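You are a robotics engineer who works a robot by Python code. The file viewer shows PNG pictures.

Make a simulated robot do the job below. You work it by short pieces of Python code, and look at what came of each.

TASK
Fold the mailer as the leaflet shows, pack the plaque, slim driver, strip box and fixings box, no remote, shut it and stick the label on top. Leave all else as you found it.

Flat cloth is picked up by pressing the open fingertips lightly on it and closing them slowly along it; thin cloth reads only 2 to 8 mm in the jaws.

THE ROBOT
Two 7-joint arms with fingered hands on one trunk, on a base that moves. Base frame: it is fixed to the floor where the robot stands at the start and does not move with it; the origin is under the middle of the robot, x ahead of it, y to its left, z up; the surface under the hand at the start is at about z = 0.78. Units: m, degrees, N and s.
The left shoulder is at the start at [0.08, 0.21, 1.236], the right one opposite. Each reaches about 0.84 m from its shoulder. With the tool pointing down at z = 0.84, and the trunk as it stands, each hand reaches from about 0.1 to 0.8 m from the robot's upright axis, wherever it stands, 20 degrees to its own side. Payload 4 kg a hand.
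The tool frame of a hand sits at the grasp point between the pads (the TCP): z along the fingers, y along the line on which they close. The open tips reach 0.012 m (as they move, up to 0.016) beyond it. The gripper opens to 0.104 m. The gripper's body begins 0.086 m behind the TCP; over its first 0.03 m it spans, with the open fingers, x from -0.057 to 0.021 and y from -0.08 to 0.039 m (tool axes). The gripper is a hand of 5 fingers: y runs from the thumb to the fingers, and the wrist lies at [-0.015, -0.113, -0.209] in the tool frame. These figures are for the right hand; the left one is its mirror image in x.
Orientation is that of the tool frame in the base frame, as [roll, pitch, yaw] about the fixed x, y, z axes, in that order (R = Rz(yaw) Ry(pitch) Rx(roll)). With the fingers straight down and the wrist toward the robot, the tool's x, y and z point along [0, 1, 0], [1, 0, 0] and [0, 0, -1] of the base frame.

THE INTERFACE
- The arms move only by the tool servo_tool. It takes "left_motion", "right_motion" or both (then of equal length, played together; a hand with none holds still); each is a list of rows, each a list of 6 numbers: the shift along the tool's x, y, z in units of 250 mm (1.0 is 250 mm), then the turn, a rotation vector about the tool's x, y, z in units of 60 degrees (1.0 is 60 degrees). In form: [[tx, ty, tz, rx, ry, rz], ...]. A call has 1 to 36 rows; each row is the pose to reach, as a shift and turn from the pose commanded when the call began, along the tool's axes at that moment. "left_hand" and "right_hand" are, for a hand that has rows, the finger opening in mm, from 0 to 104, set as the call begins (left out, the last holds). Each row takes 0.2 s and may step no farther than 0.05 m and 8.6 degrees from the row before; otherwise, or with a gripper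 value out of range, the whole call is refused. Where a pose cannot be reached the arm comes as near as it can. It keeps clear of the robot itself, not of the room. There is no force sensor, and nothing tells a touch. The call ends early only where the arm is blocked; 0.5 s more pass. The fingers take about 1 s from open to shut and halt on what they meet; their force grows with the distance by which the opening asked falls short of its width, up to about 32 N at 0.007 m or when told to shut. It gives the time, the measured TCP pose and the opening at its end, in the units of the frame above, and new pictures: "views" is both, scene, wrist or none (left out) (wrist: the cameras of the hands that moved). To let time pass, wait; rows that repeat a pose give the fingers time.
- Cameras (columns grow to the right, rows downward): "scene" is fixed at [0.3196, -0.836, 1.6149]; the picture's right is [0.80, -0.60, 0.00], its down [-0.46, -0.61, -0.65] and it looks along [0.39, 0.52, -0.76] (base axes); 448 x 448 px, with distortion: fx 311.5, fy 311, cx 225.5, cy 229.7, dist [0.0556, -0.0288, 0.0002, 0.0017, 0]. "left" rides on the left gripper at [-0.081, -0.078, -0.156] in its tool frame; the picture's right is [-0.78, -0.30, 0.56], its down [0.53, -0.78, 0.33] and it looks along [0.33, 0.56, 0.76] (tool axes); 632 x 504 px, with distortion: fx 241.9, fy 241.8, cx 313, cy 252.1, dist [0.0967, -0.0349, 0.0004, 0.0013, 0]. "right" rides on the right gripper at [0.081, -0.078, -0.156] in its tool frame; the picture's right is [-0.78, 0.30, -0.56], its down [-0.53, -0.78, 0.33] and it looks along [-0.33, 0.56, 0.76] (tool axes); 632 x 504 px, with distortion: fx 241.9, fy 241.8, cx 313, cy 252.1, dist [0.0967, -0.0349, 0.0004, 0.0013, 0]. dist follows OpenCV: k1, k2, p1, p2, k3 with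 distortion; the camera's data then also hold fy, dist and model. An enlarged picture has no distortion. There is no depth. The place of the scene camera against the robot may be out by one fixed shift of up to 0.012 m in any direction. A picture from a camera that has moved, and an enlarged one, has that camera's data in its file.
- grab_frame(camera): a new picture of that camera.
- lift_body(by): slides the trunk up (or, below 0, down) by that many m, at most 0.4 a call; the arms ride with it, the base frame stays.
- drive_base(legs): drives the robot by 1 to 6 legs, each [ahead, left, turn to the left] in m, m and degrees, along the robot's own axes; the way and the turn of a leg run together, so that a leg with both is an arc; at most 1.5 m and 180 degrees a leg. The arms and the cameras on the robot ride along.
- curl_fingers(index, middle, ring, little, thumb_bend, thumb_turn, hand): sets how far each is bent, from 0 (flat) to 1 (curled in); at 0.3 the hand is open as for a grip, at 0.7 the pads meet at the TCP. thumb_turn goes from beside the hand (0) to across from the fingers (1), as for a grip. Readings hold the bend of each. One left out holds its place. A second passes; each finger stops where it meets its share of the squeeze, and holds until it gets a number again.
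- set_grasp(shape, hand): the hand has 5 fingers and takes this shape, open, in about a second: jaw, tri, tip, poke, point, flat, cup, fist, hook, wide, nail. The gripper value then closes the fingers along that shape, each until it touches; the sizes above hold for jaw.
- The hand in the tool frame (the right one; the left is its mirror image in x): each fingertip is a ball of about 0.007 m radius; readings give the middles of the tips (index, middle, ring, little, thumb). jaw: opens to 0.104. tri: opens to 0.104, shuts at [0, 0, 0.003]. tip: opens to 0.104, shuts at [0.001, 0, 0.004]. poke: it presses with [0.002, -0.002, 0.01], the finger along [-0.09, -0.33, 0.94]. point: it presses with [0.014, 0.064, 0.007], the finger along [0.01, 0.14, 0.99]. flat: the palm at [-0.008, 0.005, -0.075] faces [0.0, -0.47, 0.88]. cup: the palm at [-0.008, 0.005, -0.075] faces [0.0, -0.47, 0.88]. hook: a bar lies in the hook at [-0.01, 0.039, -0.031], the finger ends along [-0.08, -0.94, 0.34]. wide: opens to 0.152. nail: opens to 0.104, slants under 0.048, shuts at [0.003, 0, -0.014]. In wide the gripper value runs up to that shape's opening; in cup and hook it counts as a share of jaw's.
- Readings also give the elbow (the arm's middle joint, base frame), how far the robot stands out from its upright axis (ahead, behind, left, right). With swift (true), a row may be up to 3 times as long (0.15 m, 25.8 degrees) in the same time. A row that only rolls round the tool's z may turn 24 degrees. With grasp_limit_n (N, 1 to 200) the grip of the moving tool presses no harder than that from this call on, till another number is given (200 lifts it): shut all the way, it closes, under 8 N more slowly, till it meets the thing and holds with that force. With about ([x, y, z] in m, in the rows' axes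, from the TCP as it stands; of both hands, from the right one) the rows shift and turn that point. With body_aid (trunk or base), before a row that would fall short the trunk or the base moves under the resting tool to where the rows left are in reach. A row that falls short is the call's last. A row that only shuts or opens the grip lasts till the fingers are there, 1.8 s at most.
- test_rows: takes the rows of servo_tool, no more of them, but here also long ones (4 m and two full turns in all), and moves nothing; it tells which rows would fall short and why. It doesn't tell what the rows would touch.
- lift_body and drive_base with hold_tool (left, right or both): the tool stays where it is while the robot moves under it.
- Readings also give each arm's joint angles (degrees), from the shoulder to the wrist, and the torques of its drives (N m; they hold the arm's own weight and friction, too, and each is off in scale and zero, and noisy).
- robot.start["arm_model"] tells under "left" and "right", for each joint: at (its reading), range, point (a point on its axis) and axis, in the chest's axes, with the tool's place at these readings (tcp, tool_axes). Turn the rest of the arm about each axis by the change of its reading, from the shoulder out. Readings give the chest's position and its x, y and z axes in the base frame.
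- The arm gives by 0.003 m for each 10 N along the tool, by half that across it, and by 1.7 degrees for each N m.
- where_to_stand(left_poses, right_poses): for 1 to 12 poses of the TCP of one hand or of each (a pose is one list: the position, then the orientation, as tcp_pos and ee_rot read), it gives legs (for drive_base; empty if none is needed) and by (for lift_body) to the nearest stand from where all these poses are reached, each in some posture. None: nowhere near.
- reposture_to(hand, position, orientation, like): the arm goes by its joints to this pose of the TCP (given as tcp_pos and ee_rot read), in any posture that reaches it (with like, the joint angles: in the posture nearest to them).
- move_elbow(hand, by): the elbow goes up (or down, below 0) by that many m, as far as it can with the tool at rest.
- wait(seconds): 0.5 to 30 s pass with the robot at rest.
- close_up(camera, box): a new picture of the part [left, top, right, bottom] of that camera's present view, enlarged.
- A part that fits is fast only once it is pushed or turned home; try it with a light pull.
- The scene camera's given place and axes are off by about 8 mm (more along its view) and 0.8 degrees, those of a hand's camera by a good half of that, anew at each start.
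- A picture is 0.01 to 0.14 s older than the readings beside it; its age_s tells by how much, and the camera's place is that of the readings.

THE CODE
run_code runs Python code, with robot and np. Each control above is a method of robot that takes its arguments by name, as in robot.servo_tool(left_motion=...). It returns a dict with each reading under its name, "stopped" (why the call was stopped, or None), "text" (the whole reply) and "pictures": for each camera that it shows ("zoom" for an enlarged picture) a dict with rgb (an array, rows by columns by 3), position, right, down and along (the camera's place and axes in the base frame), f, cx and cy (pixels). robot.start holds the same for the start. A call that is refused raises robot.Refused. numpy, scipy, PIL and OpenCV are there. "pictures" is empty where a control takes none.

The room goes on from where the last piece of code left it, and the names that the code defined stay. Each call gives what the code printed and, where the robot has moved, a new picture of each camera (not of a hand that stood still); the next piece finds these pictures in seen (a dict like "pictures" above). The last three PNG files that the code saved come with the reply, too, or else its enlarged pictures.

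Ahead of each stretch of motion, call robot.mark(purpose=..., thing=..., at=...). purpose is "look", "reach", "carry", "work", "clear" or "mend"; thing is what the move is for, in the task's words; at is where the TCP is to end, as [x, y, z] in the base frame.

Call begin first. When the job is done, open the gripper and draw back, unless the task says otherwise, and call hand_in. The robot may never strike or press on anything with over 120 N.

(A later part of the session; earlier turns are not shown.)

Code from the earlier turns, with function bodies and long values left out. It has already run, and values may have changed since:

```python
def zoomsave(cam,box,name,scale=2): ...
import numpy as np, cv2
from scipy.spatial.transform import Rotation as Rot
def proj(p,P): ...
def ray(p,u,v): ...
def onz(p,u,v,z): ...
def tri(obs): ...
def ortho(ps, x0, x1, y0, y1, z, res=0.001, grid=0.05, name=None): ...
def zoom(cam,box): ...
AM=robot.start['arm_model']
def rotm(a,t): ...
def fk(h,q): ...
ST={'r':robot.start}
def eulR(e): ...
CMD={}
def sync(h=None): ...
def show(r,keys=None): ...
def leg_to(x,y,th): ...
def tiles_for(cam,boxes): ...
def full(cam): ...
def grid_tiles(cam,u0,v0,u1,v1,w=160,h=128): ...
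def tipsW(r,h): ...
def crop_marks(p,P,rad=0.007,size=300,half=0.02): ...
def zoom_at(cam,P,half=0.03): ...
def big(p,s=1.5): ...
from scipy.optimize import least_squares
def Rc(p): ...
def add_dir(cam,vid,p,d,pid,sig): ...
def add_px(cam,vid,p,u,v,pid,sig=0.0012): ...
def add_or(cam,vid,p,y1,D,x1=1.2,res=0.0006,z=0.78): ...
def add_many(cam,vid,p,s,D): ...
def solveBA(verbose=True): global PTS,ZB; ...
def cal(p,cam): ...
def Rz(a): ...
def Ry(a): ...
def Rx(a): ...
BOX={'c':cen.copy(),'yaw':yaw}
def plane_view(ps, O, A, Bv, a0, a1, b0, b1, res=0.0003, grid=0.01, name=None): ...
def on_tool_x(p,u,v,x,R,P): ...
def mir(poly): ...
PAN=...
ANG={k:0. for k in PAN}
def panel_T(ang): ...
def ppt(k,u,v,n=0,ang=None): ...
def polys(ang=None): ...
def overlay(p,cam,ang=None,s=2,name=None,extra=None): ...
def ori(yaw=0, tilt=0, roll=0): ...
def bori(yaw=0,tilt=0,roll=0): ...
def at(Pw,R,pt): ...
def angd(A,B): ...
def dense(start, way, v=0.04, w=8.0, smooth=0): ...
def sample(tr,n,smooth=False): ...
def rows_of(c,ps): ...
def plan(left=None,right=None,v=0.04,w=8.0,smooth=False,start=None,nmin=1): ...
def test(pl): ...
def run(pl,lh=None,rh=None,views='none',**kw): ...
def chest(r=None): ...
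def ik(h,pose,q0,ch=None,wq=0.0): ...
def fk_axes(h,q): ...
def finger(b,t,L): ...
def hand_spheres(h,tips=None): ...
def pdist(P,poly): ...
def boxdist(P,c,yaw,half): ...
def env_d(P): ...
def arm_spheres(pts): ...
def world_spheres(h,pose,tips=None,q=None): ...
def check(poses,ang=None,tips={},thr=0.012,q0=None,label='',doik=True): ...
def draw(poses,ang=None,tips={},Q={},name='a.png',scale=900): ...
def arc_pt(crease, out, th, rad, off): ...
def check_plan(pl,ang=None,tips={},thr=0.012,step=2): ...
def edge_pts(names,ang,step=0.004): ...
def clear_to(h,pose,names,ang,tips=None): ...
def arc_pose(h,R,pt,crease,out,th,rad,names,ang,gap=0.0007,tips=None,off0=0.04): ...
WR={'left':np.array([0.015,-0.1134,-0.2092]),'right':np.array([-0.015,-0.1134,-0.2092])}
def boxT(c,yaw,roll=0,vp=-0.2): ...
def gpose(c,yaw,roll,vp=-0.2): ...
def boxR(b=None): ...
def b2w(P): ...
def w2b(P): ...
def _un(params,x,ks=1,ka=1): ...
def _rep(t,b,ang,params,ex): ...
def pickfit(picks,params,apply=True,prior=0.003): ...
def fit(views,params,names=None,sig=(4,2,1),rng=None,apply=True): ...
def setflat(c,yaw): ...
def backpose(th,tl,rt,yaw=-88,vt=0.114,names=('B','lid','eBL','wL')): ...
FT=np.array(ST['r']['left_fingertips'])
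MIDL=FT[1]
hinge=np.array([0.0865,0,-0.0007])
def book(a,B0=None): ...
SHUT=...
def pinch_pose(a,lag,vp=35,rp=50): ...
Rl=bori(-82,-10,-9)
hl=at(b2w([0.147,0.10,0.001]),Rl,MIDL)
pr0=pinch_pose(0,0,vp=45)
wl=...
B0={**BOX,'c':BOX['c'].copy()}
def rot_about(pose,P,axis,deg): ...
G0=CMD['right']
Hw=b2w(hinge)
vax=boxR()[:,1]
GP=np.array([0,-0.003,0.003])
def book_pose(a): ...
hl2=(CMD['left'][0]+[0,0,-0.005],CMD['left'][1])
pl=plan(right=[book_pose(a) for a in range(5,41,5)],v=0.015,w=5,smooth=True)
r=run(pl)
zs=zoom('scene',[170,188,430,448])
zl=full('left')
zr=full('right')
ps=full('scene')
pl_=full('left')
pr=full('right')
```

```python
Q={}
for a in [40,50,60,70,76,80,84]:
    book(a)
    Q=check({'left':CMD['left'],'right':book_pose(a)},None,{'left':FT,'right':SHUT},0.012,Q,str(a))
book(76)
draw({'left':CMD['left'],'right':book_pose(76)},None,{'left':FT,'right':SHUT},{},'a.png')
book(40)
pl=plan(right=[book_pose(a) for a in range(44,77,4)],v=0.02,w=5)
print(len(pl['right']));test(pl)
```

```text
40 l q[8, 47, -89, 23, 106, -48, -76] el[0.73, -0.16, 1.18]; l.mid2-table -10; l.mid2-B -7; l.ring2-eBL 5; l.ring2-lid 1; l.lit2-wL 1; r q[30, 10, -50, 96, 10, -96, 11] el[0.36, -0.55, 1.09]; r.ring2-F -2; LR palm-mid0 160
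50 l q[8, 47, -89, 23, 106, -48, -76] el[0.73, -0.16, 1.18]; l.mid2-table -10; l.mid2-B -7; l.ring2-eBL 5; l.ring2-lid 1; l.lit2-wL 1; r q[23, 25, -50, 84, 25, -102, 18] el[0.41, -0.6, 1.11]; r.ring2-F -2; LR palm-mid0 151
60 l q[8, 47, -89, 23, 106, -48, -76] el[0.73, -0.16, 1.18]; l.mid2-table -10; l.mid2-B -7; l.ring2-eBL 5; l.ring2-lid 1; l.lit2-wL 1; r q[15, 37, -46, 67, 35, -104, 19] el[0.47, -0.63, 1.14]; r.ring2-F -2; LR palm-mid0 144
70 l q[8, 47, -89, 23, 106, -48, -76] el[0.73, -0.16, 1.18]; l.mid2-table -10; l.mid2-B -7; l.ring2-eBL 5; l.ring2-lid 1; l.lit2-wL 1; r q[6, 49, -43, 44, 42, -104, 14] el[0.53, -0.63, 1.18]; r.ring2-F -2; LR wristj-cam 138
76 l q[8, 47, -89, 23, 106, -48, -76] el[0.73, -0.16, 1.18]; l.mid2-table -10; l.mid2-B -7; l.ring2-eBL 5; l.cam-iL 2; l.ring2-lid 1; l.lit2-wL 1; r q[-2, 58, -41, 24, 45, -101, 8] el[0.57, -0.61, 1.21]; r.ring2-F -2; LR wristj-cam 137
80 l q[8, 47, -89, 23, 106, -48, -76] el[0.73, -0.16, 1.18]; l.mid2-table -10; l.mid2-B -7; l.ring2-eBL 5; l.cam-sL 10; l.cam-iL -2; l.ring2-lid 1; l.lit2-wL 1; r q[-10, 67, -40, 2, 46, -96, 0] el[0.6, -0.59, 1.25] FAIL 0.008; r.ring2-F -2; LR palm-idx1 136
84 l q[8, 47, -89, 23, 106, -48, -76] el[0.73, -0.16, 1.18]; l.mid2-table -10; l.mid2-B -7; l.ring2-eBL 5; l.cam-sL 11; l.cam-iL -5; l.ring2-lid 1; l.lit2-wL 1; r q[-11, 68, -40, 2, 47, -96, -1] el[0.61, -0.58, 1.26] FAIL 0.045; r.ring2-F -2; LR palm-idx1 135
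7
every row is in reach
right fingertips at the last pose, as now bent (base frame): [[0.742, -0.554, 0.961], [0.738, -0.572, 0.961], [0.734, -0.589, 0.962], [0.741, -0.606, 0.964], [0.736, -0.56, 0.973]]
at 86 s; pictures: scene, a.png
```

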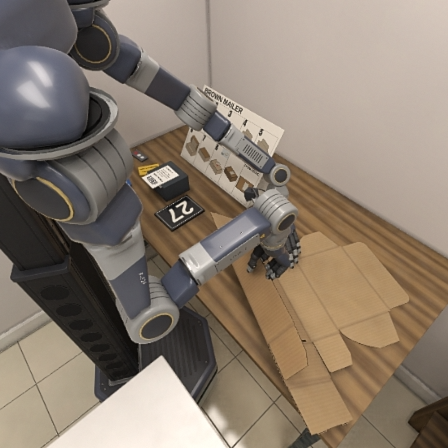

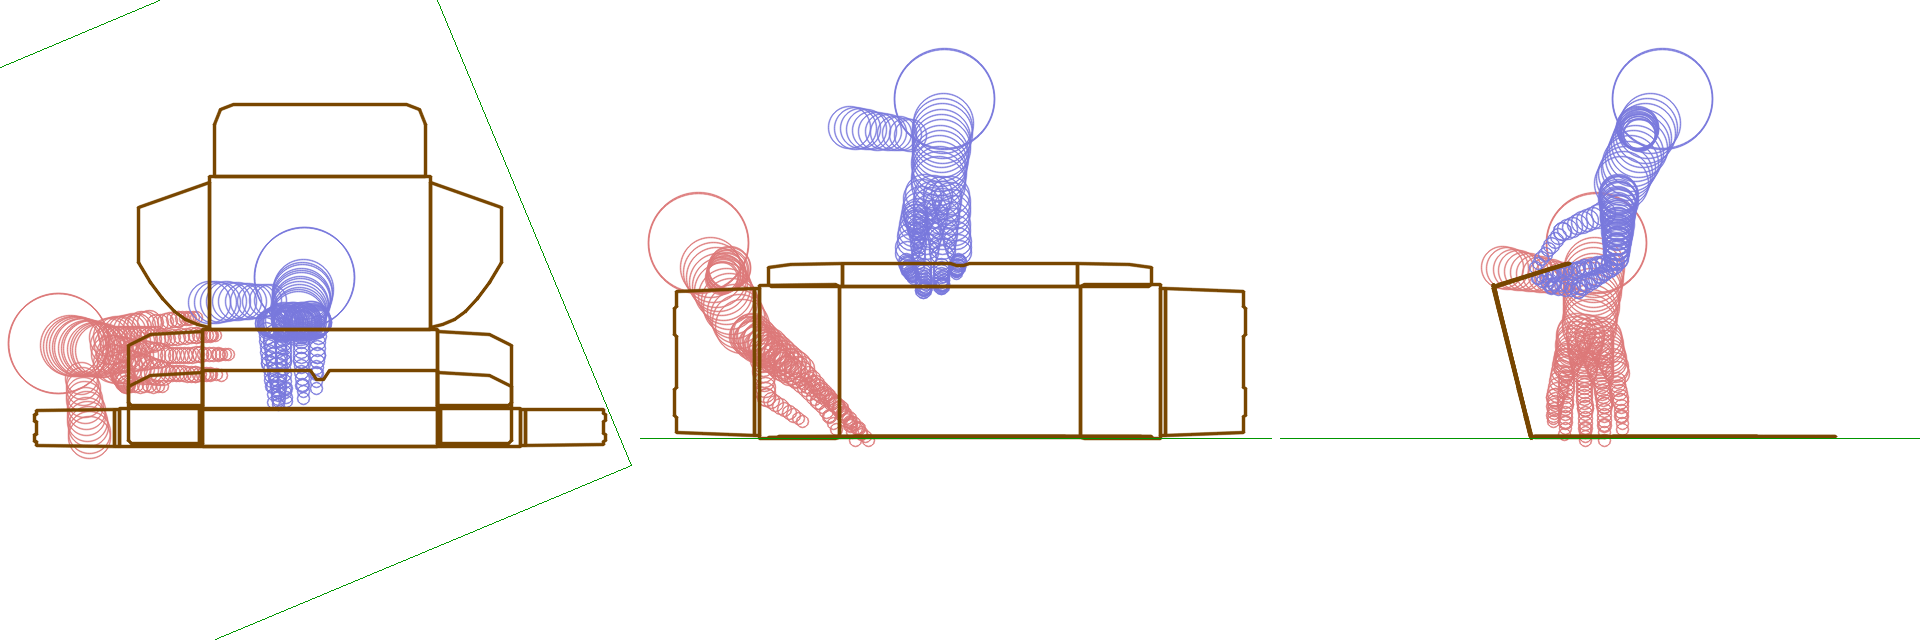

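```python
pl=plan(right=[book_pose(a) for a in [44,48,52,56,60,64,68,72,75]],v=0.02,w=5)
robot.mark(purpose='work',thing='mailer back wall crease',at=pl['right'][-1][0].round(3).tolist())
r=run(pl)
book(75)
ps=full('scene');pl_=full('left');pr=full('right')
overlay(ps,'scene',name='s.png');overlay(pl_,'left',name='l.png');overlay(pr,'right',name='r.png')
```

```text
t 87.9 stopped None
left tcp [0.8177, -0.4193, 0.7848] rot [-172.6, 8.8, -10.7] w 0.0505 elbow [0.7299, -0.1506, 1.1757] q [11.2, 46.3, -89.2, 27.2, 105.8, -47.3, -77.1]
right tcp [0.7396, -0.5604, 0.9641] rot [-117.9, -6.1, 73.9] w 0.0 elbow [0.5553, -0.6159, 1.2006] q [0.2, 54.9, -39.5, 29.6, 42.2, -102.9, 9.6]
base [0.3585, -0.2798, -23.5] chest [0.3596, -0.2828, 1.3854]
 err right [ 0.5  0.3 -0.4] 0.42 tau [1.39, 11.52, 0.92, 3.66, -0.08, -0.29, 0.02]
["right joints allow a turn about the tool's z of: [50.0, -30.0]"]
at 88 s; pictures: scene, right, s.png, l.png, r.png
```

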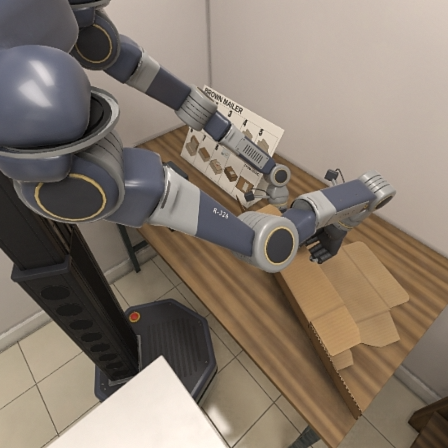

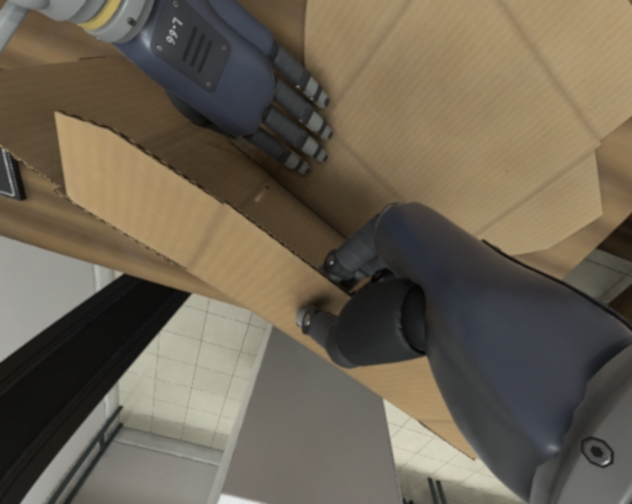

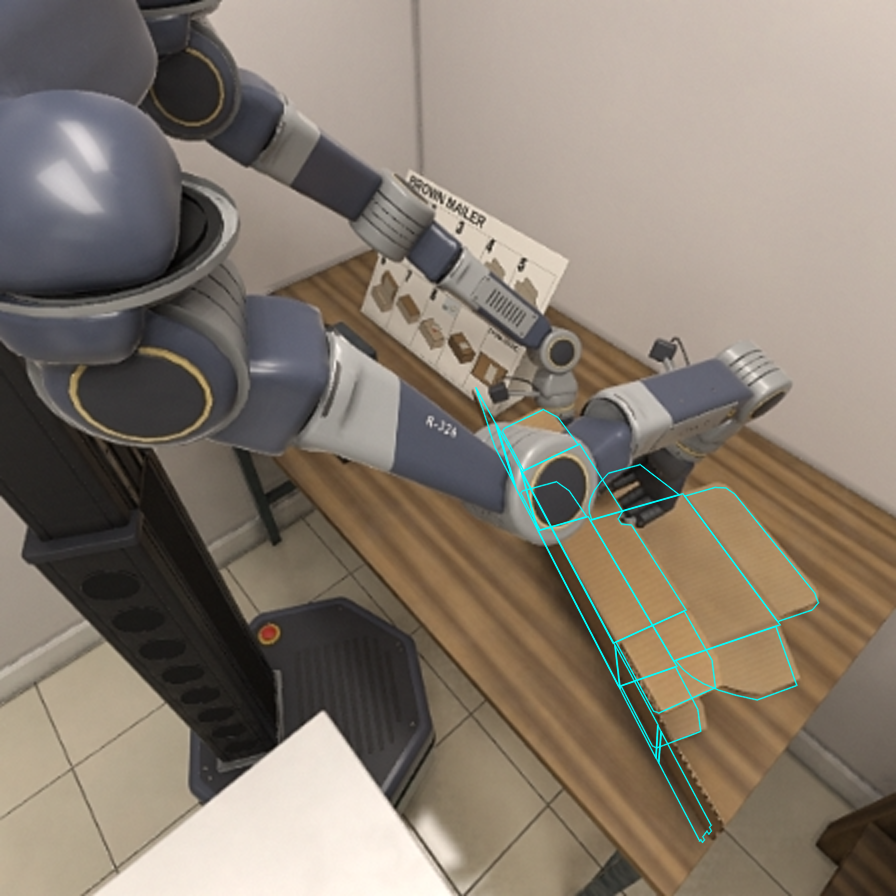

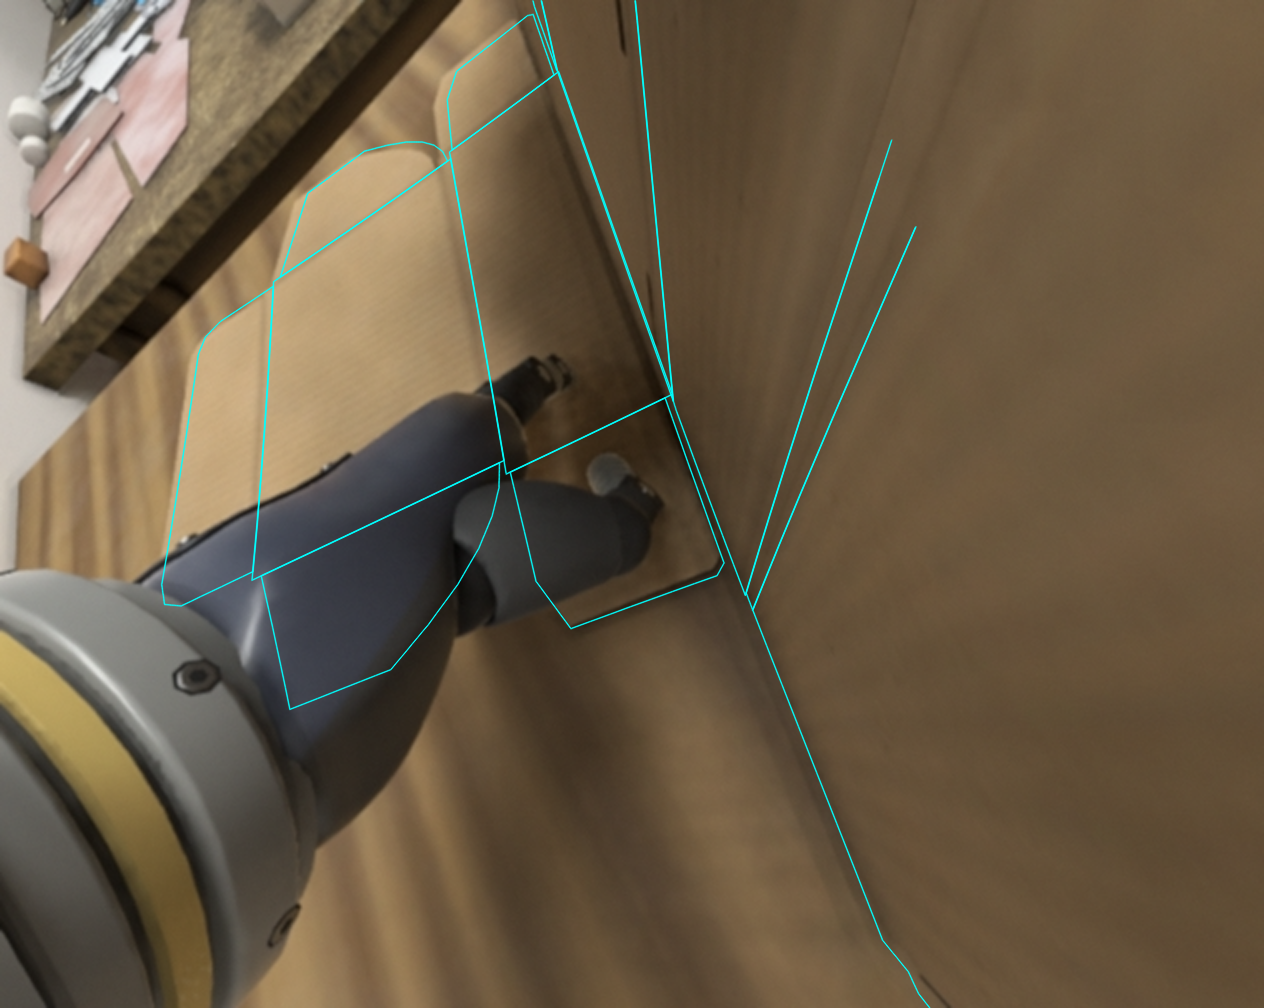

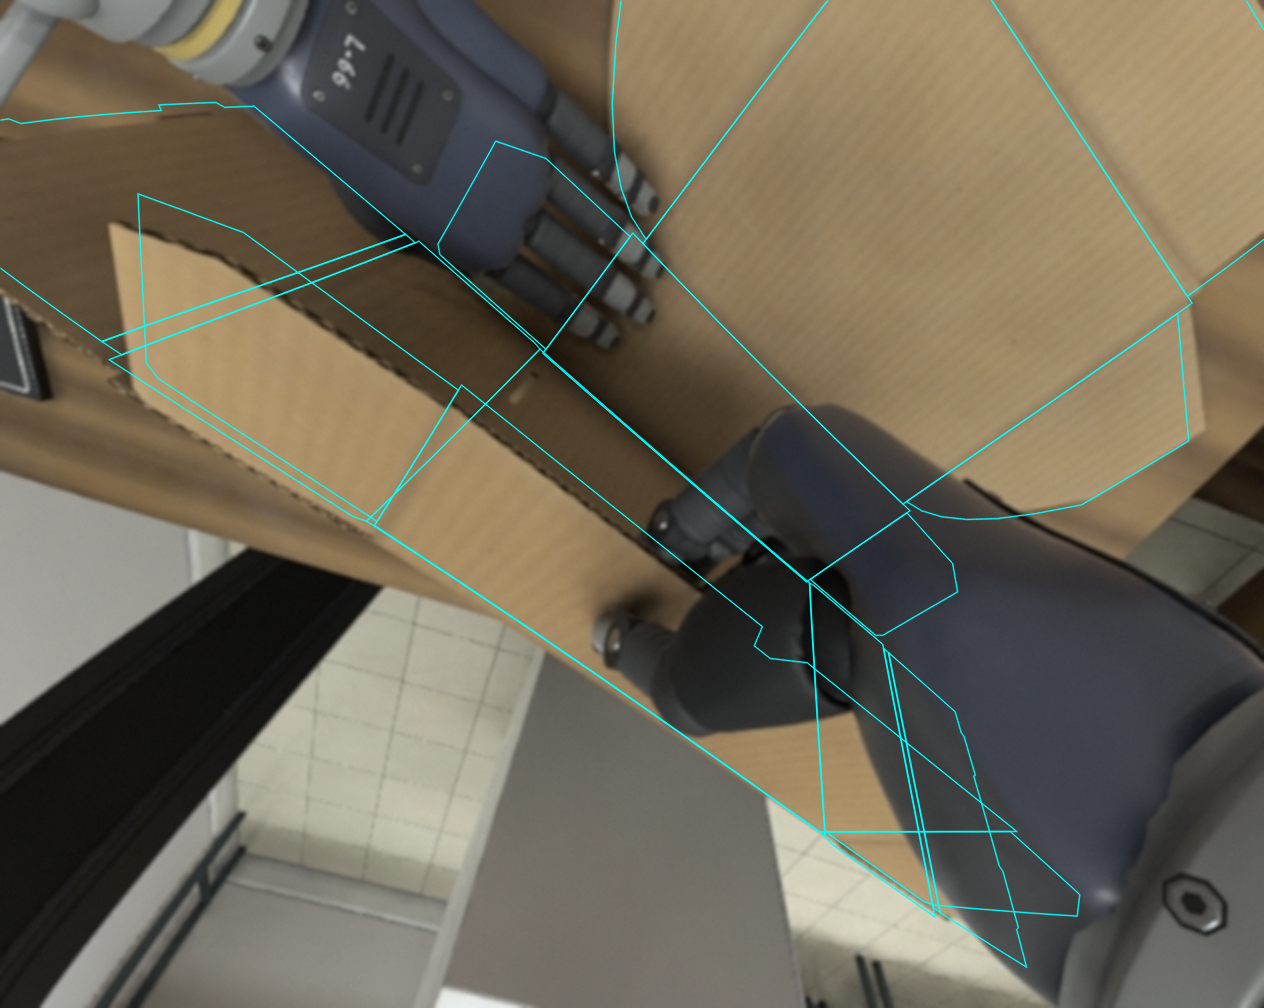

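```python
import time
def fkw(h,q,ch=None):
    cp,cR=ch or chest();p,R,pts=fk(h,q);return cR@p+cp,cR@R,pts@cR.T+cp
def psd(P,poly,n):
    # signed distance: positive on the side of n (only where the projection is inside), else unsigned
    d=pdist(P,poly);z=(P-poly[0])@n
    return np.where(np.abs(d-np.abs(z))<1e-9,z,d)
def pnormal(k,ang=None):
    return boxR()@panel_T({**ANG,**(ang or {})})[k][0][:,2]   # inner-side normal
def pframe(k,ang=None):
    R,t=panel_T({**ANG,**(ang or {})})[k];return boxR()@R,b2w(t)
def torso_d(P,ch=None):
    cp,cR=ch or chest();L=(P-cp)@cR
    return np.minimum(boxdist(L,[0.0,0,-0.05],0,[0.12,0.15,0.22]),boxdist(L,[-0.02,0,-0.7],0,[0.07,0.07,0.6]))
def opt(h,q0,cost,tips,ang=None,touch={},other=None,qref=None,Rref=None,wq=0.03,wR=0.05,ch=None,mar=0.008,marT=0.004,skip=(),nfev=60,extra=None,soft=('idx2','mid2','ring2','lit2','idx1','mid1','ring1','lit1'),qm=8):
    S0_,N=hand_spheres(h,tips);keep=np.r_[np.arange(0,len(N),1)];S0_=S0_[keep];N=N[keep]
    PL={k:v for k,v in polys(ang).items() if k not in skip};NN={k:pnormal(k,ang)*s for k,s in touch.items()}
    lim=np.array(AM[h]['range']);qref=np.array(q0 if qref is None else qref,float);ch=ch or chest()
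    issoft=np.isin(N,soft);O=None
    if other is not None:
        O=other[::2]
    na=15;rad=np.r_[S0_[:,3],arm_spheres(np.zeros((7,3)))[:,3]]
    m_gen=np.r_[np.where(issoft,marT,mar),np.full(na,0.03)];m_touch=np.r_[np.where(issoft,0.0007,mar*0.6),np.full(na,0.02)]
    m_env=np.r_[np.where(issoft,0.002,mar),np.full(na,0.035)]
    def res(q):
        p,R,pts=fkw(h,q,ch);P=np.vstack([S0_[:,:3]@R.T+p,arm_spheres(pts)[:,:3]]);out=[np.atleast_1d(np.array(cost(p,R,q),float))]
        pen=[]
        for k,poly in PL.items():
            d=(psd(P,poly,NN[k])-rad-m_touch) if k in NN else (pdist(P,poly)-rad-m_gen)
            pen.append(np.linalg.norm(np.minimum(d,0),4))
        E=env_d(P)
        if extra: E.update(extra(P))
        for k,d in E.items():
            if k in skip: continue
            pen.append(np.linalg.norm(np.minimum(d-rad-(m_env if k=='table' else np.maximum(m_env,0.02)),0),4))
        pen.append(np.linalg.norm(np.minimum(torso_d(P[-9:],ch)-rad[-9:]-0.02,0),4))
        if O is not None:
            d=(np.linalg.norm(P[::2,None]-O[None,:,:3],axis=2)-O[None,:,3]).min(1)-rad[::2]-0.015;pen.append(np.linalg.norm(np.minimum(d,0),4))
        out.append(np.array(pen)*2000)
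        mq=np.full(7,float(qm));mq[3]=22
        out.append(np.maximum(0,lim[:,0]+mq-q)*1.0);out.append(np.maximum(0,q-lim[:,1]+qm)*1.0);out.append((q-qref)*wq)
        if Rref is not None: out.append(np.degrees(Rot.from_matrix(R@Rref.T).as_rotvec())*wR)
        return np.concatenate(out)
    s=least_squares(res,np.array(q0,float),diff_step=None,max_nfev=nfev,x_scale=5.0,xtol=1e-4,ftol=1e-4)
    p,R,pts=fkw(h,s.x,ch);return s.x,(p,R),s.cost
def tipcost(pt,k,u,v,ang,side=-1,woff=0.3,r=0.007,win=1.0):
    Rk,tk=pframe(k,ang)
    def c(p,R,q):
        l=Rk.T@(p+R@pt-tk)*1000;return [(l[0]-u)*win,(l[1]-v)*win,(l[2]*side-r*1000-0.7)*woff]
    return c
def tiploc(pose,pt,k,ang=None):
    Rk,tk=pframe(k,ang);return (Rk.T@(pose[0]+pose[1]@pt-tk)*1000).round(1)
BOX.update(B0);ANG['B']=28
Fw=b2w([-0.0865,0,-0.0007]);vax_=boxR()[:,1]
def pinchF(lean,give=0.0):
    p,R=rot_about(G0,Fw,vax_,lean);return at(p+R@GP,rotm(vax_,np.radians(give))@R,GP)
print(vax,vax_)
ql=np.array(ST['r']['left_joint angles']);t0=time.time()
TH=[28,40,52,64,76,90,105,120,135]
rr=np.interp(TH,[28,60,75,135],[165,140,125,105]);vv=np.interp(TH,[28,60,75,135],[170,135,112,105])
lean=np.interp(TH,[28,52,76,105,135],[0,10,15,5,-10]);give=np.interp(TH,[28,105,135],[0,0,-10])
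# start from a pose beside the wing
q,_,_=ik('left',(CMD['left'][0]+boxR()@[0.08,0.13,0.03],CMD['left'][1]),ql);Rp=CMD['left'][1];LP=[];qr=np.array([30,10,-50,96,10,-96,11.])
for th,r_,v_,le,gi in zip(TH,rr,vv,lean,give):
    ang={'B':th,'F':86.5+le};pr_=pinchF(le,gi);qr,e,_=ik('right',pr_,qr)
    O=world_spheres('right',pr_,SHUT,qr)[0]
    q,pose,c=opt('left',q,tipcost(MIDL,'lid',86.5+r_,v_,ang,woff=0.1),FT,ang,touch={'lid':-1,'wL':-1,'B':-1,'eBL':-1},other=O,Rref=Rp);Rp=pose[1];LP.append(pose)
    print(th,round(c,1),tiploc(pose,MIDL,'lid',ang),w2b(pose[0]+pose[1]@WR['left']).round(3))
    check({'left':pose,'right':pr_},ang,{'left':FT,'right':SHUT},0.008,{'left':q,'right':qr},'   ')
    if th in (28,76,135): draw({'left':pose,'right':pr_},ang,{'left':FT,'right':SHUT},{'left':q,'right':qr},'p%d.png'%th,scale=700)
print(time.time()-t0)
```

```text
[0.3187 0.9479 0.    ] [0.3187 0.9479 0.    ]
28 11.8 [251.5 170.4 -53.6] [0.192 0.357 0.242]
    l q[17, 50, -87, 24, 105, -38, -91] el[0.74, -0.13, 1.19]; l.mid0-wL 5; r q[20, -38, -17, 98, 8, -24, -28] el[0.2, -0.37, 1.16]; r.ring2-F -2; LR cam-palm 281
40 10.3 [242.1 157.3 -51.3] [0.208 0.361 0.265]
    l q[17, 52, -84, 25, 107, -44, -111] el[0.75, -0.13, 1.2]; l.mid0-wL 5; r q[26, -36, -21, 99, 4, -33, -26] el[0.22, -0.37, 1.15]; r.ring2-F -2; LR idx2-mid0 279
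52 6.1 [232.7 143.9 -40.2] [0.212 0.364 0.279]
    l q[19, 52, -80, 28, 109, -50, -133] el[0.75, -0.12, 1.2]; l.idx0-wL 5; r q[31, -33, -25, 99, -1, -41, -23] el[0.24, -0.37, 1.14]; r.ring2-F -2; LR idx2-idx0 245
64 2.8 [222.5 129.  -31.1] [0.208 0.361 0.279]
    l q[20, 51, -79, 30, 111, -55, -136] el[0.75, -0.12, 1.19]; l.idx0-wL 5; r q[33, -31, -27, 99, -3, -45, -21] el[0.24, -0.37, 1.14]; r.ring2-F -2; LR idx2-idx0 202
76 0.4 [211.2 111.9 -14.9] [0.207 0.332 0.289]
    l q[18, 52, -81, 33, 110, -60, -139] el[0.75, -0.13, 1.2]; l.idx2-lid 7; l.idx2-wL 2; r q[34, -29, -30, 98, -5, -49, -19] el[0.25, -0.38, 1.13]; r.ring2-F -2; LR mid2-idx0 154
90 0.3 [206.4 110.2 -15.2] [0.2   0.327 0.285]
    l q[18, 51, -82, 34, 110, -63, -139] el[0.75, -0.13, 1.2]; l.idx2-lid 6; l.idx2-wL 1; r q[31, -33, -25, 99, -1, -41, -23] el[0.24, -0.37, 1.14]; r.ring2-F -2; LR mid2-idx0 135
105 0.4 [201.4 108.4 -16.1] [0.19  0.319 0.275]
    l q[18, 50, -83, 35, 110, -66, -140] el[0.74, -0.13, 1.19]; l.idx2-lid 5; l.idx2-wL 1; r q[27, -36, -21, 99, 4, -33, -27] el[0.22, -0.36, 1.15]; r.ring2-F -2; LR mid2-idx0 119
120 0.4 [196.5 106.8 -16.8] [0.178 0.31  0.262]
    l q[17, 48, -84, 35, 110, -66, -140] el[0.74, -0.13, 1.18]; l.idx2-lid 4; l.idx2-wL 1; r q[11, -40, -13, 96, 19, -11, -34] el[0.17, -0.39, 1.17]; r.ring2-F -2; LR mid2-mid0 109
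135 0.4 [191.6 105.1 -16.4] [0.164 0.302 0.245]
    l q[16, 46, -85, 35, 109, -66, -140] el[0.73, -0.13, 1.18]; l.idx2-lid 3; l.idx2-wL 1; r q[-7, -41, -9, 88, 26, 15, -31] el[0.14, -0.45, 1.17]; r.ring2-F -2; LR mid2-mid0 102
10.954986572265625
at 88 s; pictures: p28.png, p76.png, p135.png
```

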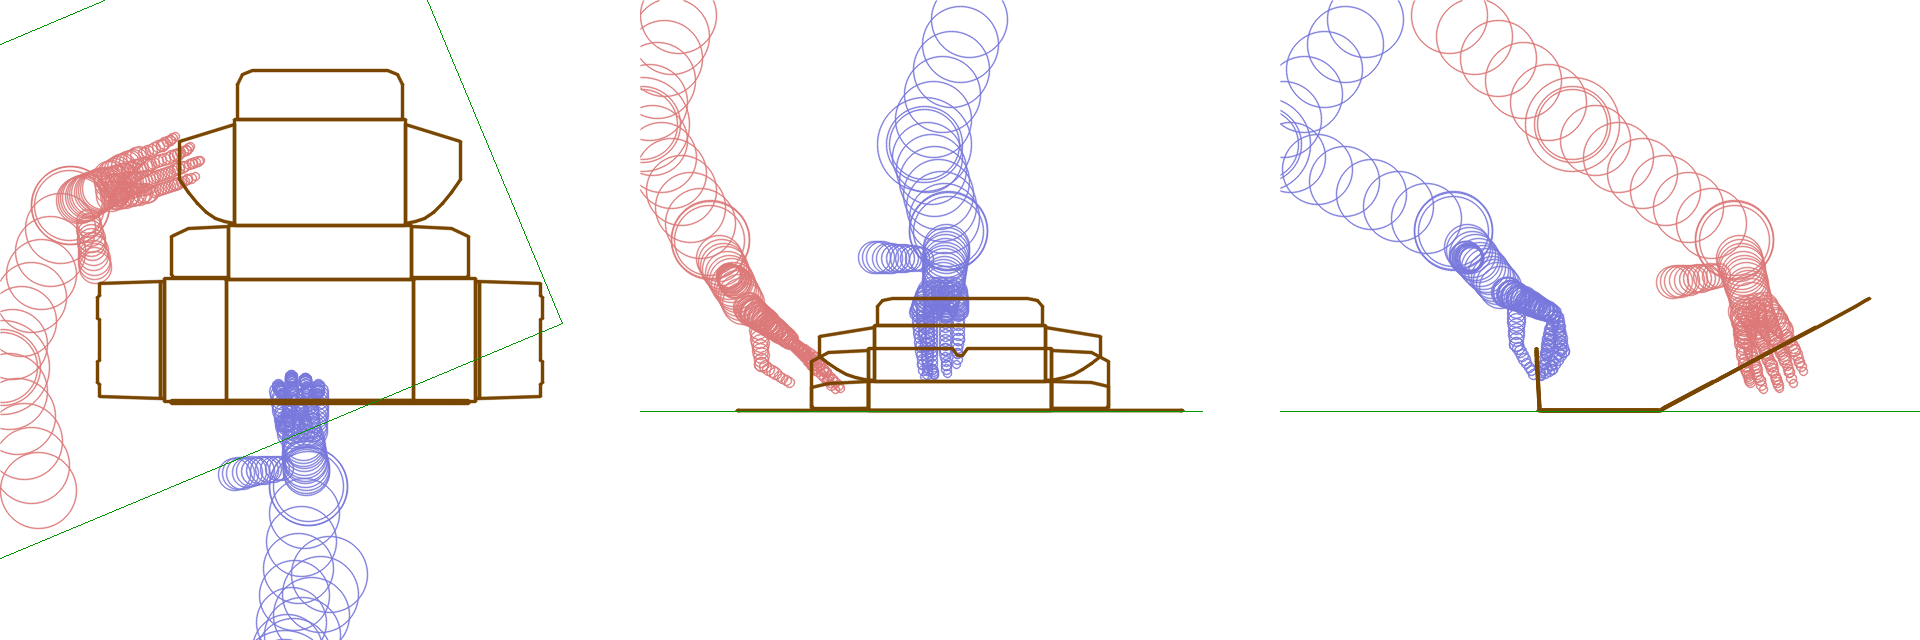

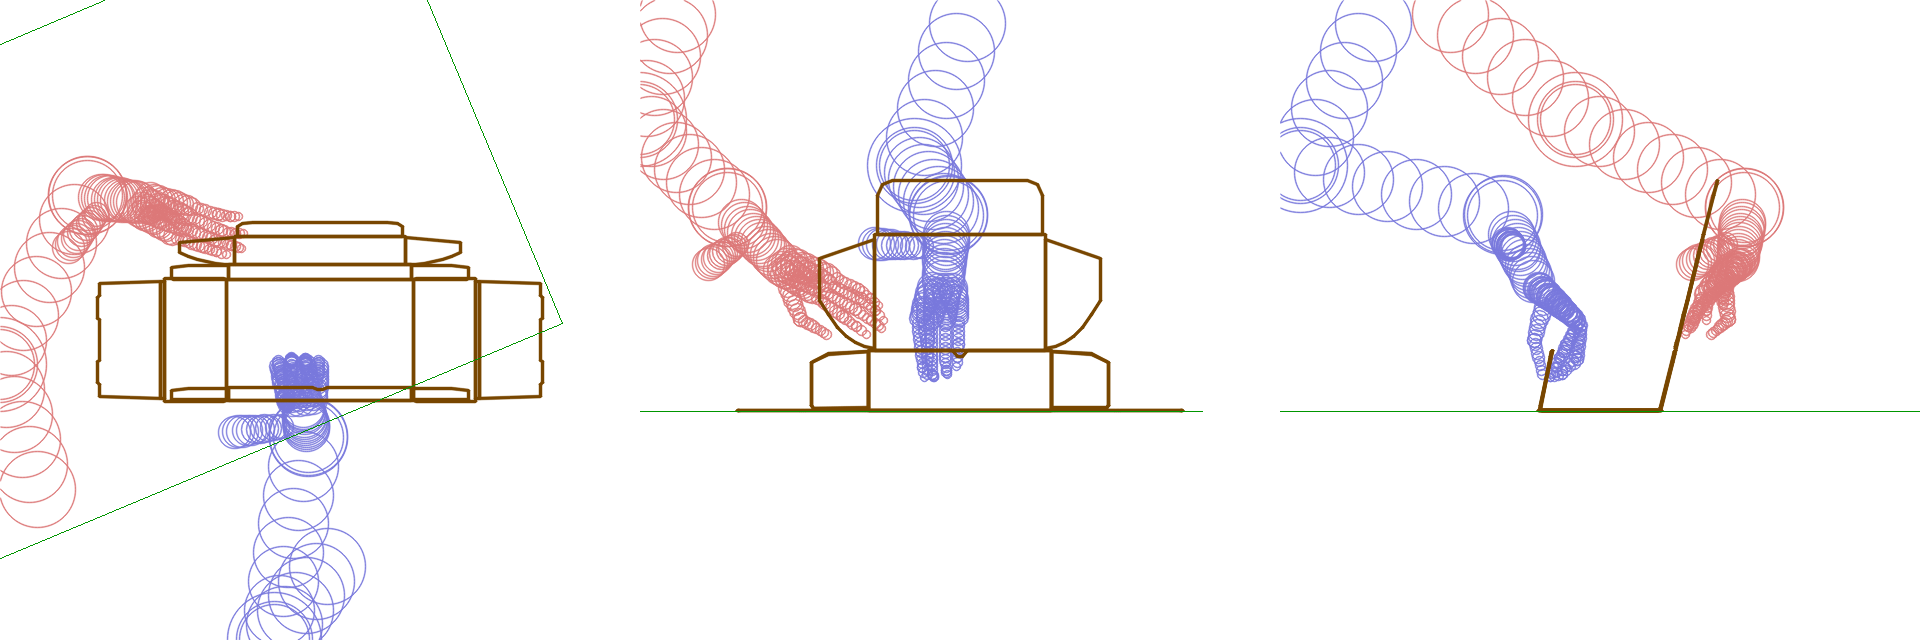

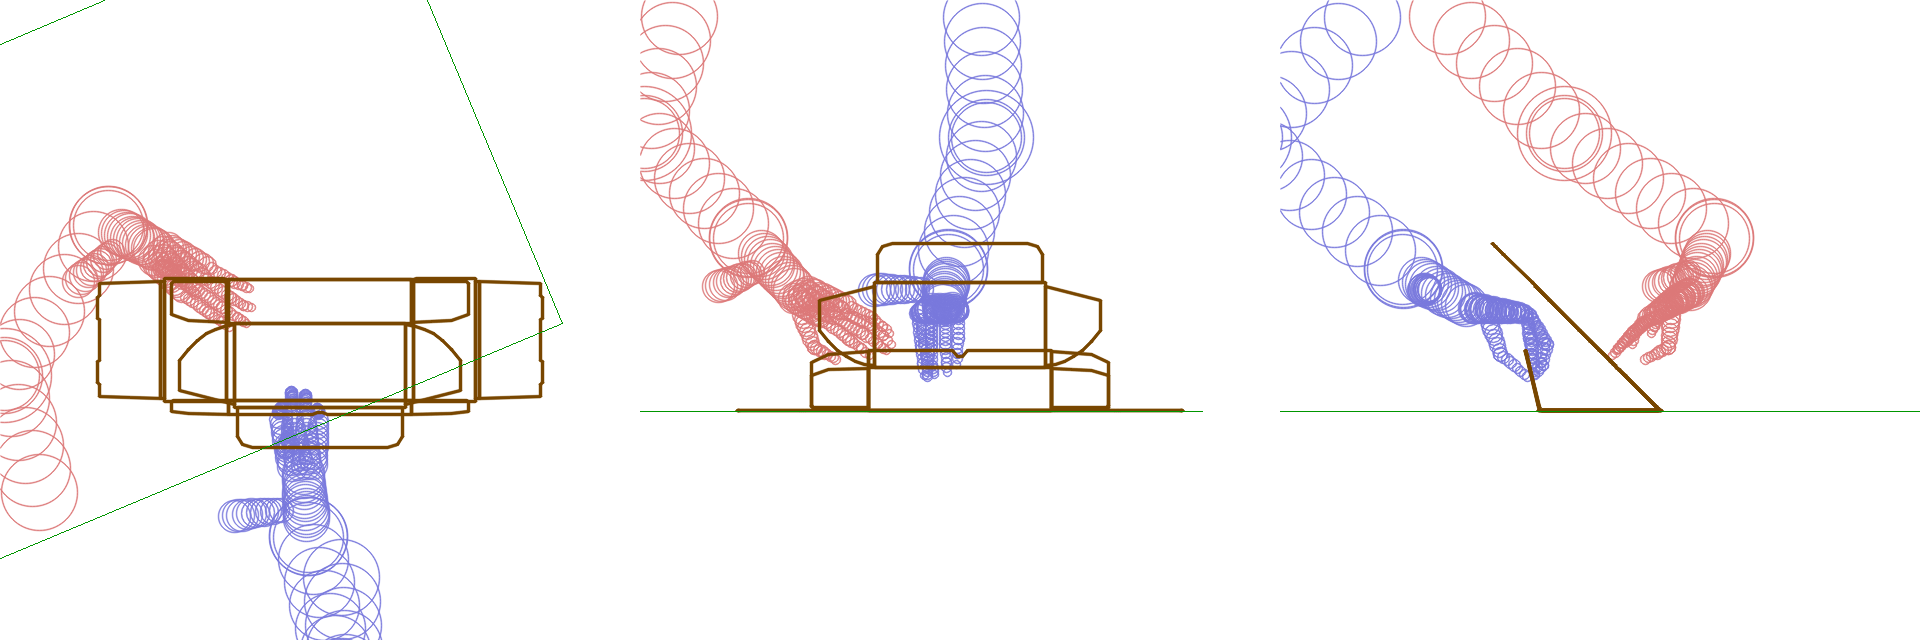

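```python
Rb=boxR()
tipb=lambda h,pose,pt:w2b(pose[0]+pose[1]@pt).round(3)
print(tipb('left',CMD['left'],MIDL),tipb('left',LP[0],MIDL))
pre=(LP[0][0]+Rb@[0,0.065,0.0],LP[0][1])
Rm=Rot.from_matrix([CMD['left'][1],pre[1]]).mean().as_matrix()
w1=(CMD['left'][0]+Rb@[0,0.01,0.025],CMD['left'][1])
w2=at(b2w([0.17,0.19,0.065]),Rm,MIDL)
w3=at(b2w([0.225,0.24,0.055]),pre[1],MIDL)
pl1=plan(right=[book_pose(a) for a in range(70,33,-6)],v=0.03,w=7.5)
st={'left':CMD['left'],'right':pl1['right'][-1]}
pl2=plan(left=[w1,w2,w3,pre],right=[book_pose(a) for a in (28,22,16,10,5,0)],v=0.022,w=6,start=st)
pl={'left':[CMD['left']]*len(pl1['right'])+pl2['left'],'right':pl1['right']+pl2['right']}
n1=len(pl1['right']);n2=len(pl2['right']);print(n1,n2)
Q={}
for i in range(n2):
    a=34*(1-(i+1)/n2);book(a);ANG['B']=max(a,33)
    Q=check({'left':pl2['left'][i],'right':pl2['right'][i]},None,{'left':FT,'right':SHUT},0.008,Q,str(i))
test(pl)
BOX.update(B0);ANG['B']=28
```

```text
[ 0.147  0.101 -0.004] [0.257 0.17  0.03 ]
5 11
0 l q[15, 48, -93, 33, 102, -48, -70] el[0.74, -0.14, 1.19]; l.ring2-B 6; l.ring2-eBL 8; l.ring2-lid 8; r q[42, -8, -52, 103, -3, -85, -1] el[0.31, -0.46, 1.09]; r.ring2-F -2; LR idx0-mid0 163
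1 l q[21, 49, -96, 39, 99, -47, -68] el[0.74, -0.11, 1.19]; r q[42, -14, -48, 105, -6, -80, -6] el[0.3, -0.43, 1.1]; r.ring2-F -2; LR idx1-mid0 171
2 l q[27, 50, -99, 45, 97, -46, -67] el[0.75, -0.09, 1.2]; r q[41, -20, -44, 106, -8, -74, -11] el[0.28, -0.41, 1.11]; r.ring2-F -2; LR idx1-mid0 184
3 l q[32, 51, -101, 49, 95, -46, -66] el[0.75, -0.07, 1.2]; r q[40, -24, -40, 107, -8, -68, -14] el[0.27, -0.39, 1.12]; r.ring2-F -2; LR idx2-mid0 197
4 l q[37, 52, -102, 53, 93, -45, -67] el[0.74, -0.05, 1.2]; r q[38, -28, -36, 107, -8, -62, -17] el[0.26, -0.38, 1.13]; r.ring2-F -2; LR idx2-mid0 212
5 l q[39, 52, -102, 54, 92, -44, -69] el[0.74, -0.04, 1.21]; r q[37, -31, -32, 107, -6, -55, -20] el[0.25, -0.36, 1.14]; r.ring2-F -2; LR idx2-mid0 232
6 l q[40, 52, -101, 52, 93, -42, -73] el[0.74, -0.04, 1.2]; r q[35, -34, -29, 106, -4, -49, -23] el[0.24, -0.36, 1.15]; r.ring2-F -2; LR idx2-mid0 257
7 l q[40, 51, -99, 49, 94, -41, -78] el[0.74, -0.04, 1.2]; r q[32, -36, -26, 105, -1, -43, -26] el[0.23, -0.35, 1.15]; r.ring2-F -2; LR idx2-mid0 281
8 l q[40, 51, -97, 46, 96, -40, -84] el[0.73, -0.04, 1.2]; r q[30, -37, -23, 103, 3, -37, -28] el[0.22, -0.35, 1.16]; r.ring2-F -2; LR idx2-mid0 305
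9 l q[33, 50, -93, 36, 100, -41, -91] el[0.74, -0.06, 1.19]; l.wristj-leaf 2; r q[26, -38, -20, 101, 7, -30, -30] el[0.21, -0.36, 1.16]; r.ring2-F -2; LR idx2-mid0 322
10 l q[25, 50, -86, 24, 106, -42, -99] el[0.74, -0.1, 1.19]; l.wristj-leaf -17; r q[22, -39, -17, 98, 11, -24, -32] el[0.2, -0.36, 1.16]; r.ring2-F -2; LR arm-arm 323
every row is in reach
left fingertips at the last pose, as now bent (base frame): [[0.936, -0.417, 0.812], [0.958, -0.43, 0.811], [0.979, -0.425, 0.82], [1.0, -0.409, 0.838], [0.938, -0.352, 0.821]]
right fingertips at the last pose, as now bent (base frame): [[0.572, -0.497, 0.831], [0.568, -0.514, 0.833], [0.562, -0.53, 0.835], [0.56, -0.544, 0.847], [0.558, -0.5, 0.833]]
at 88 s; pictures: scene
```

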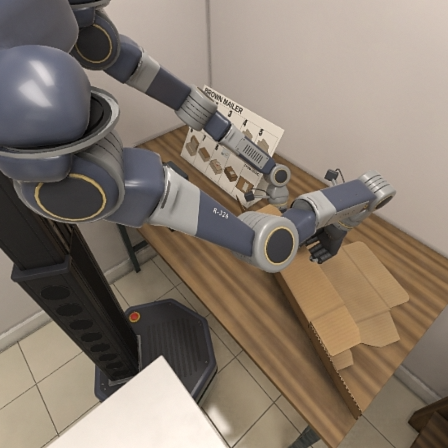

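```python
def ptcost(pt,Pw,w=1.0):
    Pw=np.array(Pw,float)
    return lambda p,R,q:(p+R@pt-Pw)*1000*np.array(w)
leafx=lambda P:{'leaf2':env_d(P)['leaf']-0.02}
q,pre,c=opt('left',[30,50,-93,36,100,-41,-80],ptcost(MIDL,b2w([0.235,0.232,0.045])),FT,{'B':30},Rref=CMD['left'][1],extra=leafx)
print(c,q.round(),w2b(pre[0]+pre[1]@WR['left']).round(3))
Rm=Rot.from_matrix([CMD['left'][1],pre[1]]).mean().as_matrix()
w2=at(b2w([0.165,0.175,0.068]),CMD['left'][1],MIDL)
w3=at(b2w([0.2,0.228,0.066]),Rm,MIDL)
pl2=plan(left=[w1,w2,w3,pre],right=[book_pose(a) for a in (28,22,16,10,5,0)],v=0.022,w=6,start=st)
pl={'left':[CMD['left']]*len(pl1['right'])+pl2['left'],'right':pl1['right']+pl2['right']}
n2=len(pl2['right']);Q={}
for i in range(n2):
    a=34*(1-(i+1)/n2);book(a);ANG['B']=max(a,33)
    Q=check({'left':pl2['left'][i],'right':pl2['right'][i]},None,{'left':FT,'right':SHUT},0.025,Q,str(i))
test(pl)
BOX.update(B0);ANG['B']=28
```

```text
1.0384688342826534 [  24.   60. -103.   39.   89.  -47.  -73.] [0.206 0.355 0.306]
0 l q[15, 48, -93, 32, 102, -48, -71] el[0.74, -0.14, 1.19]; l.mid2-table 10; l.ring2-B 6; l.ring2-eBL 7; l.ring2-lid 7; l.ring2-wL 9; r q[42, -8, -52, 103, -3, -85, -1] el[0.31, -0.46, 1.09]; r.ring2-F -2; LR idx0-mid0 163
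1 l q[19, 49, -95, 37, 101, -49, -69] el[0.75, -0.12, 1.19]; l.mid2-table 24; l.ring2-B 16; l.ring2-eBL 15; l.ring2-lid 19; l.ring2-wL 16; r q[42, -14, -48, 105, -6, -80, -6] el[0.3, -0.43, 1.1]; r.ring2-F -2; LR idx1-mid0 169
2 l q[23, 51, -96, 40, 100, -51, -68] el[0.75, -0.11, 1.2]; l.ring2-eBL 23; l.ring2-wL 22; r q[41, -20, -44, 106, -8, -74, -11] el[0.28, -0.41, 1.11]; r.ring2-F -2; LR idx2-mid0 179
3 l q[26, 52, -97, 43, 100, -53, -68] el[0.75, -0.09, 1.2]; r q[40, -24, -40, 107, -8, -68, -14] el[0.27, -0.39, 1.12]; r.ring2-F -2; LR idx2-mid0 189
4 l q[29, 53, -97, 45, 100, -55, -69] el[0.75, -0.08, 1.21]; r q[38, -28, -36, 107, -8, -62, -17] el[0.26, -0.38, 1.13]; r.ring2-F -2; LR idx2-mid0 202
5 l q[30, 55, -98, 45, 98, -55, -69] el[0.76, -0.08, 1.21]; r q[37, -31, -32, 107, -6, -55, -20] el[0.25, -0.36, 1.14]; r.ring2-F -2; LR idx2-mid0 222
6 l q[31, 56, -99, 45, 97, -54, -71] el[0.76, -0.07, 1.22]; r q[35, -34, -29, 106, -4, -49, -23] el[0.24, -0.36, 1.15]; r.ring2-F -2; LR idx2-mid0 243
7 l q[31, 57, -100, 45, 95, -54, -72] el[0.77, -0.07, 1.23]; r q[32, -36, -26, 105, -1, -43, -26] el[0.23, -0.35, 1.15]; r.ring2-F -2; LR idx2-mid0 264
8 l q[30, 59, -100, 44, 94, -52, -73] el[0.77, -0.07, 1.23]; r q[30, -37, -23, 103, 3, -37, -28] el[0.22, -0.35, 1.16]; r.ring2-F -2; LR idx2-mid0 284
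9 l q[27, 59, -101, 42, 91, -50, -73] el[0.77, -0.09, 1.24]; r q[26, -38, -20, 101, 7, -30, -30] el[0.21, -0.36, 1.16]; r.ring2-F -2; LR idx2-mid0 301
10 l q[24, 60, -102, 39, 89, -47, -73] el[0.78, -0.1, 1.24]; r q[22, -39, -17, 98, 11, -24, -32] el[0.2, -0.36, 1.16]; r.ring2-F -2; LR idx2-mid0 319
every row is in reach
left fingertips at the last pose, as now bent (base frame): [[0.916, -0.41, 0.831], [0.937, -0.426, 0.827], [0.957, -0.427, 0.837], [0.979, -0.421, 0.86], [0.928, -0.352, 0.859]]
right fingertips at the last pose, as now bent (base frame): [[0.572, -0.497, 0.831], [0.568, -0.514, 0.833], [0.562, -0.53, 0.835], [0.56, -0.544, 0.847], [0.558, -0.5, 0.833]]
at 88 s; pictures: scene
```

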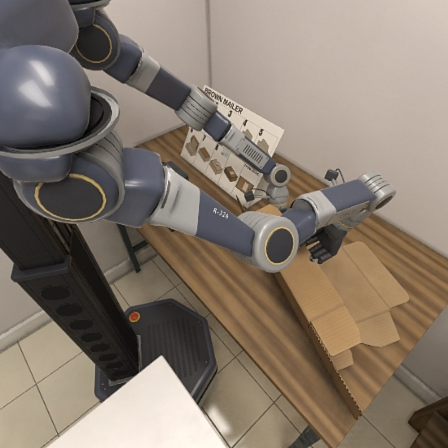

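```python
robot.mark(purpose='work',thing='mailer base laid flat, back wall rising',at=pl['right'][-1][0].round(3).tolist())
r=run(pl)
BOX.update(B0);ANG['B']=28
def look(cams=('scene','left','right'),s=2):
    global V
    V={c:full(c) for c in ('scene','left','right')}
    return V
def ov(cams=('scene','left','right'),s=2):
    for c in cams: overlay(V[c],c,s=s,name=c[0]+'.png')
look()
fit([(V[c],c) for c in V],['x','y','yaw','B','lid'],rng={'B':15})
ov()
```

```text
t 92.6 stopped None
left tcp [0.9601, -0.3233, 0.8507] rot [-155.0, -8.7, -21.5] w 0.051 elbow [0.7796, -0.1012, 1.244] q [24.2, 60.3, -104.4, 39.7, 90.1, -46.2, -72.8]
right tcp [0.5669, -0.5033, 0.8355] rot [177.0, 0.3, 77.9] w 0.0 elbow [0.1926, -0.3734, 1.1617] q [19.1, -38.5, -16.3, 98.6, 8.7, -23.5, -28.2]
base [0.3585, -0.2797, -23.5] chest [0.3587, -0.2829, 1.3857]
 err left [ 0.3 -0.  -0.6] 0.18 tau [-0.24, 12.56, 2.26, 0.97, 0.29, 0.27, 0.06]
 err right [-1.  -0.2  0.7] 0.36 tau [-0.1, -2.17, -1.83, 4.82, 0.24, 0.96, -0.03]
["left joints allow a turn about the tool's z of: [30.0, -20.0]", "right joints allow a turn about the tool's z of: [0.0, -180.0]"]
fit [ 0.6333 -0.5743  0.7825] {'yaw': -18.15, 'roll': 0.0, 'pitch': 0.0} {'B': 31.1, 'lid': -2.4} 2246.9
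at 93 s; pictures: scene, right, left, s.png, l.png, r.png
```

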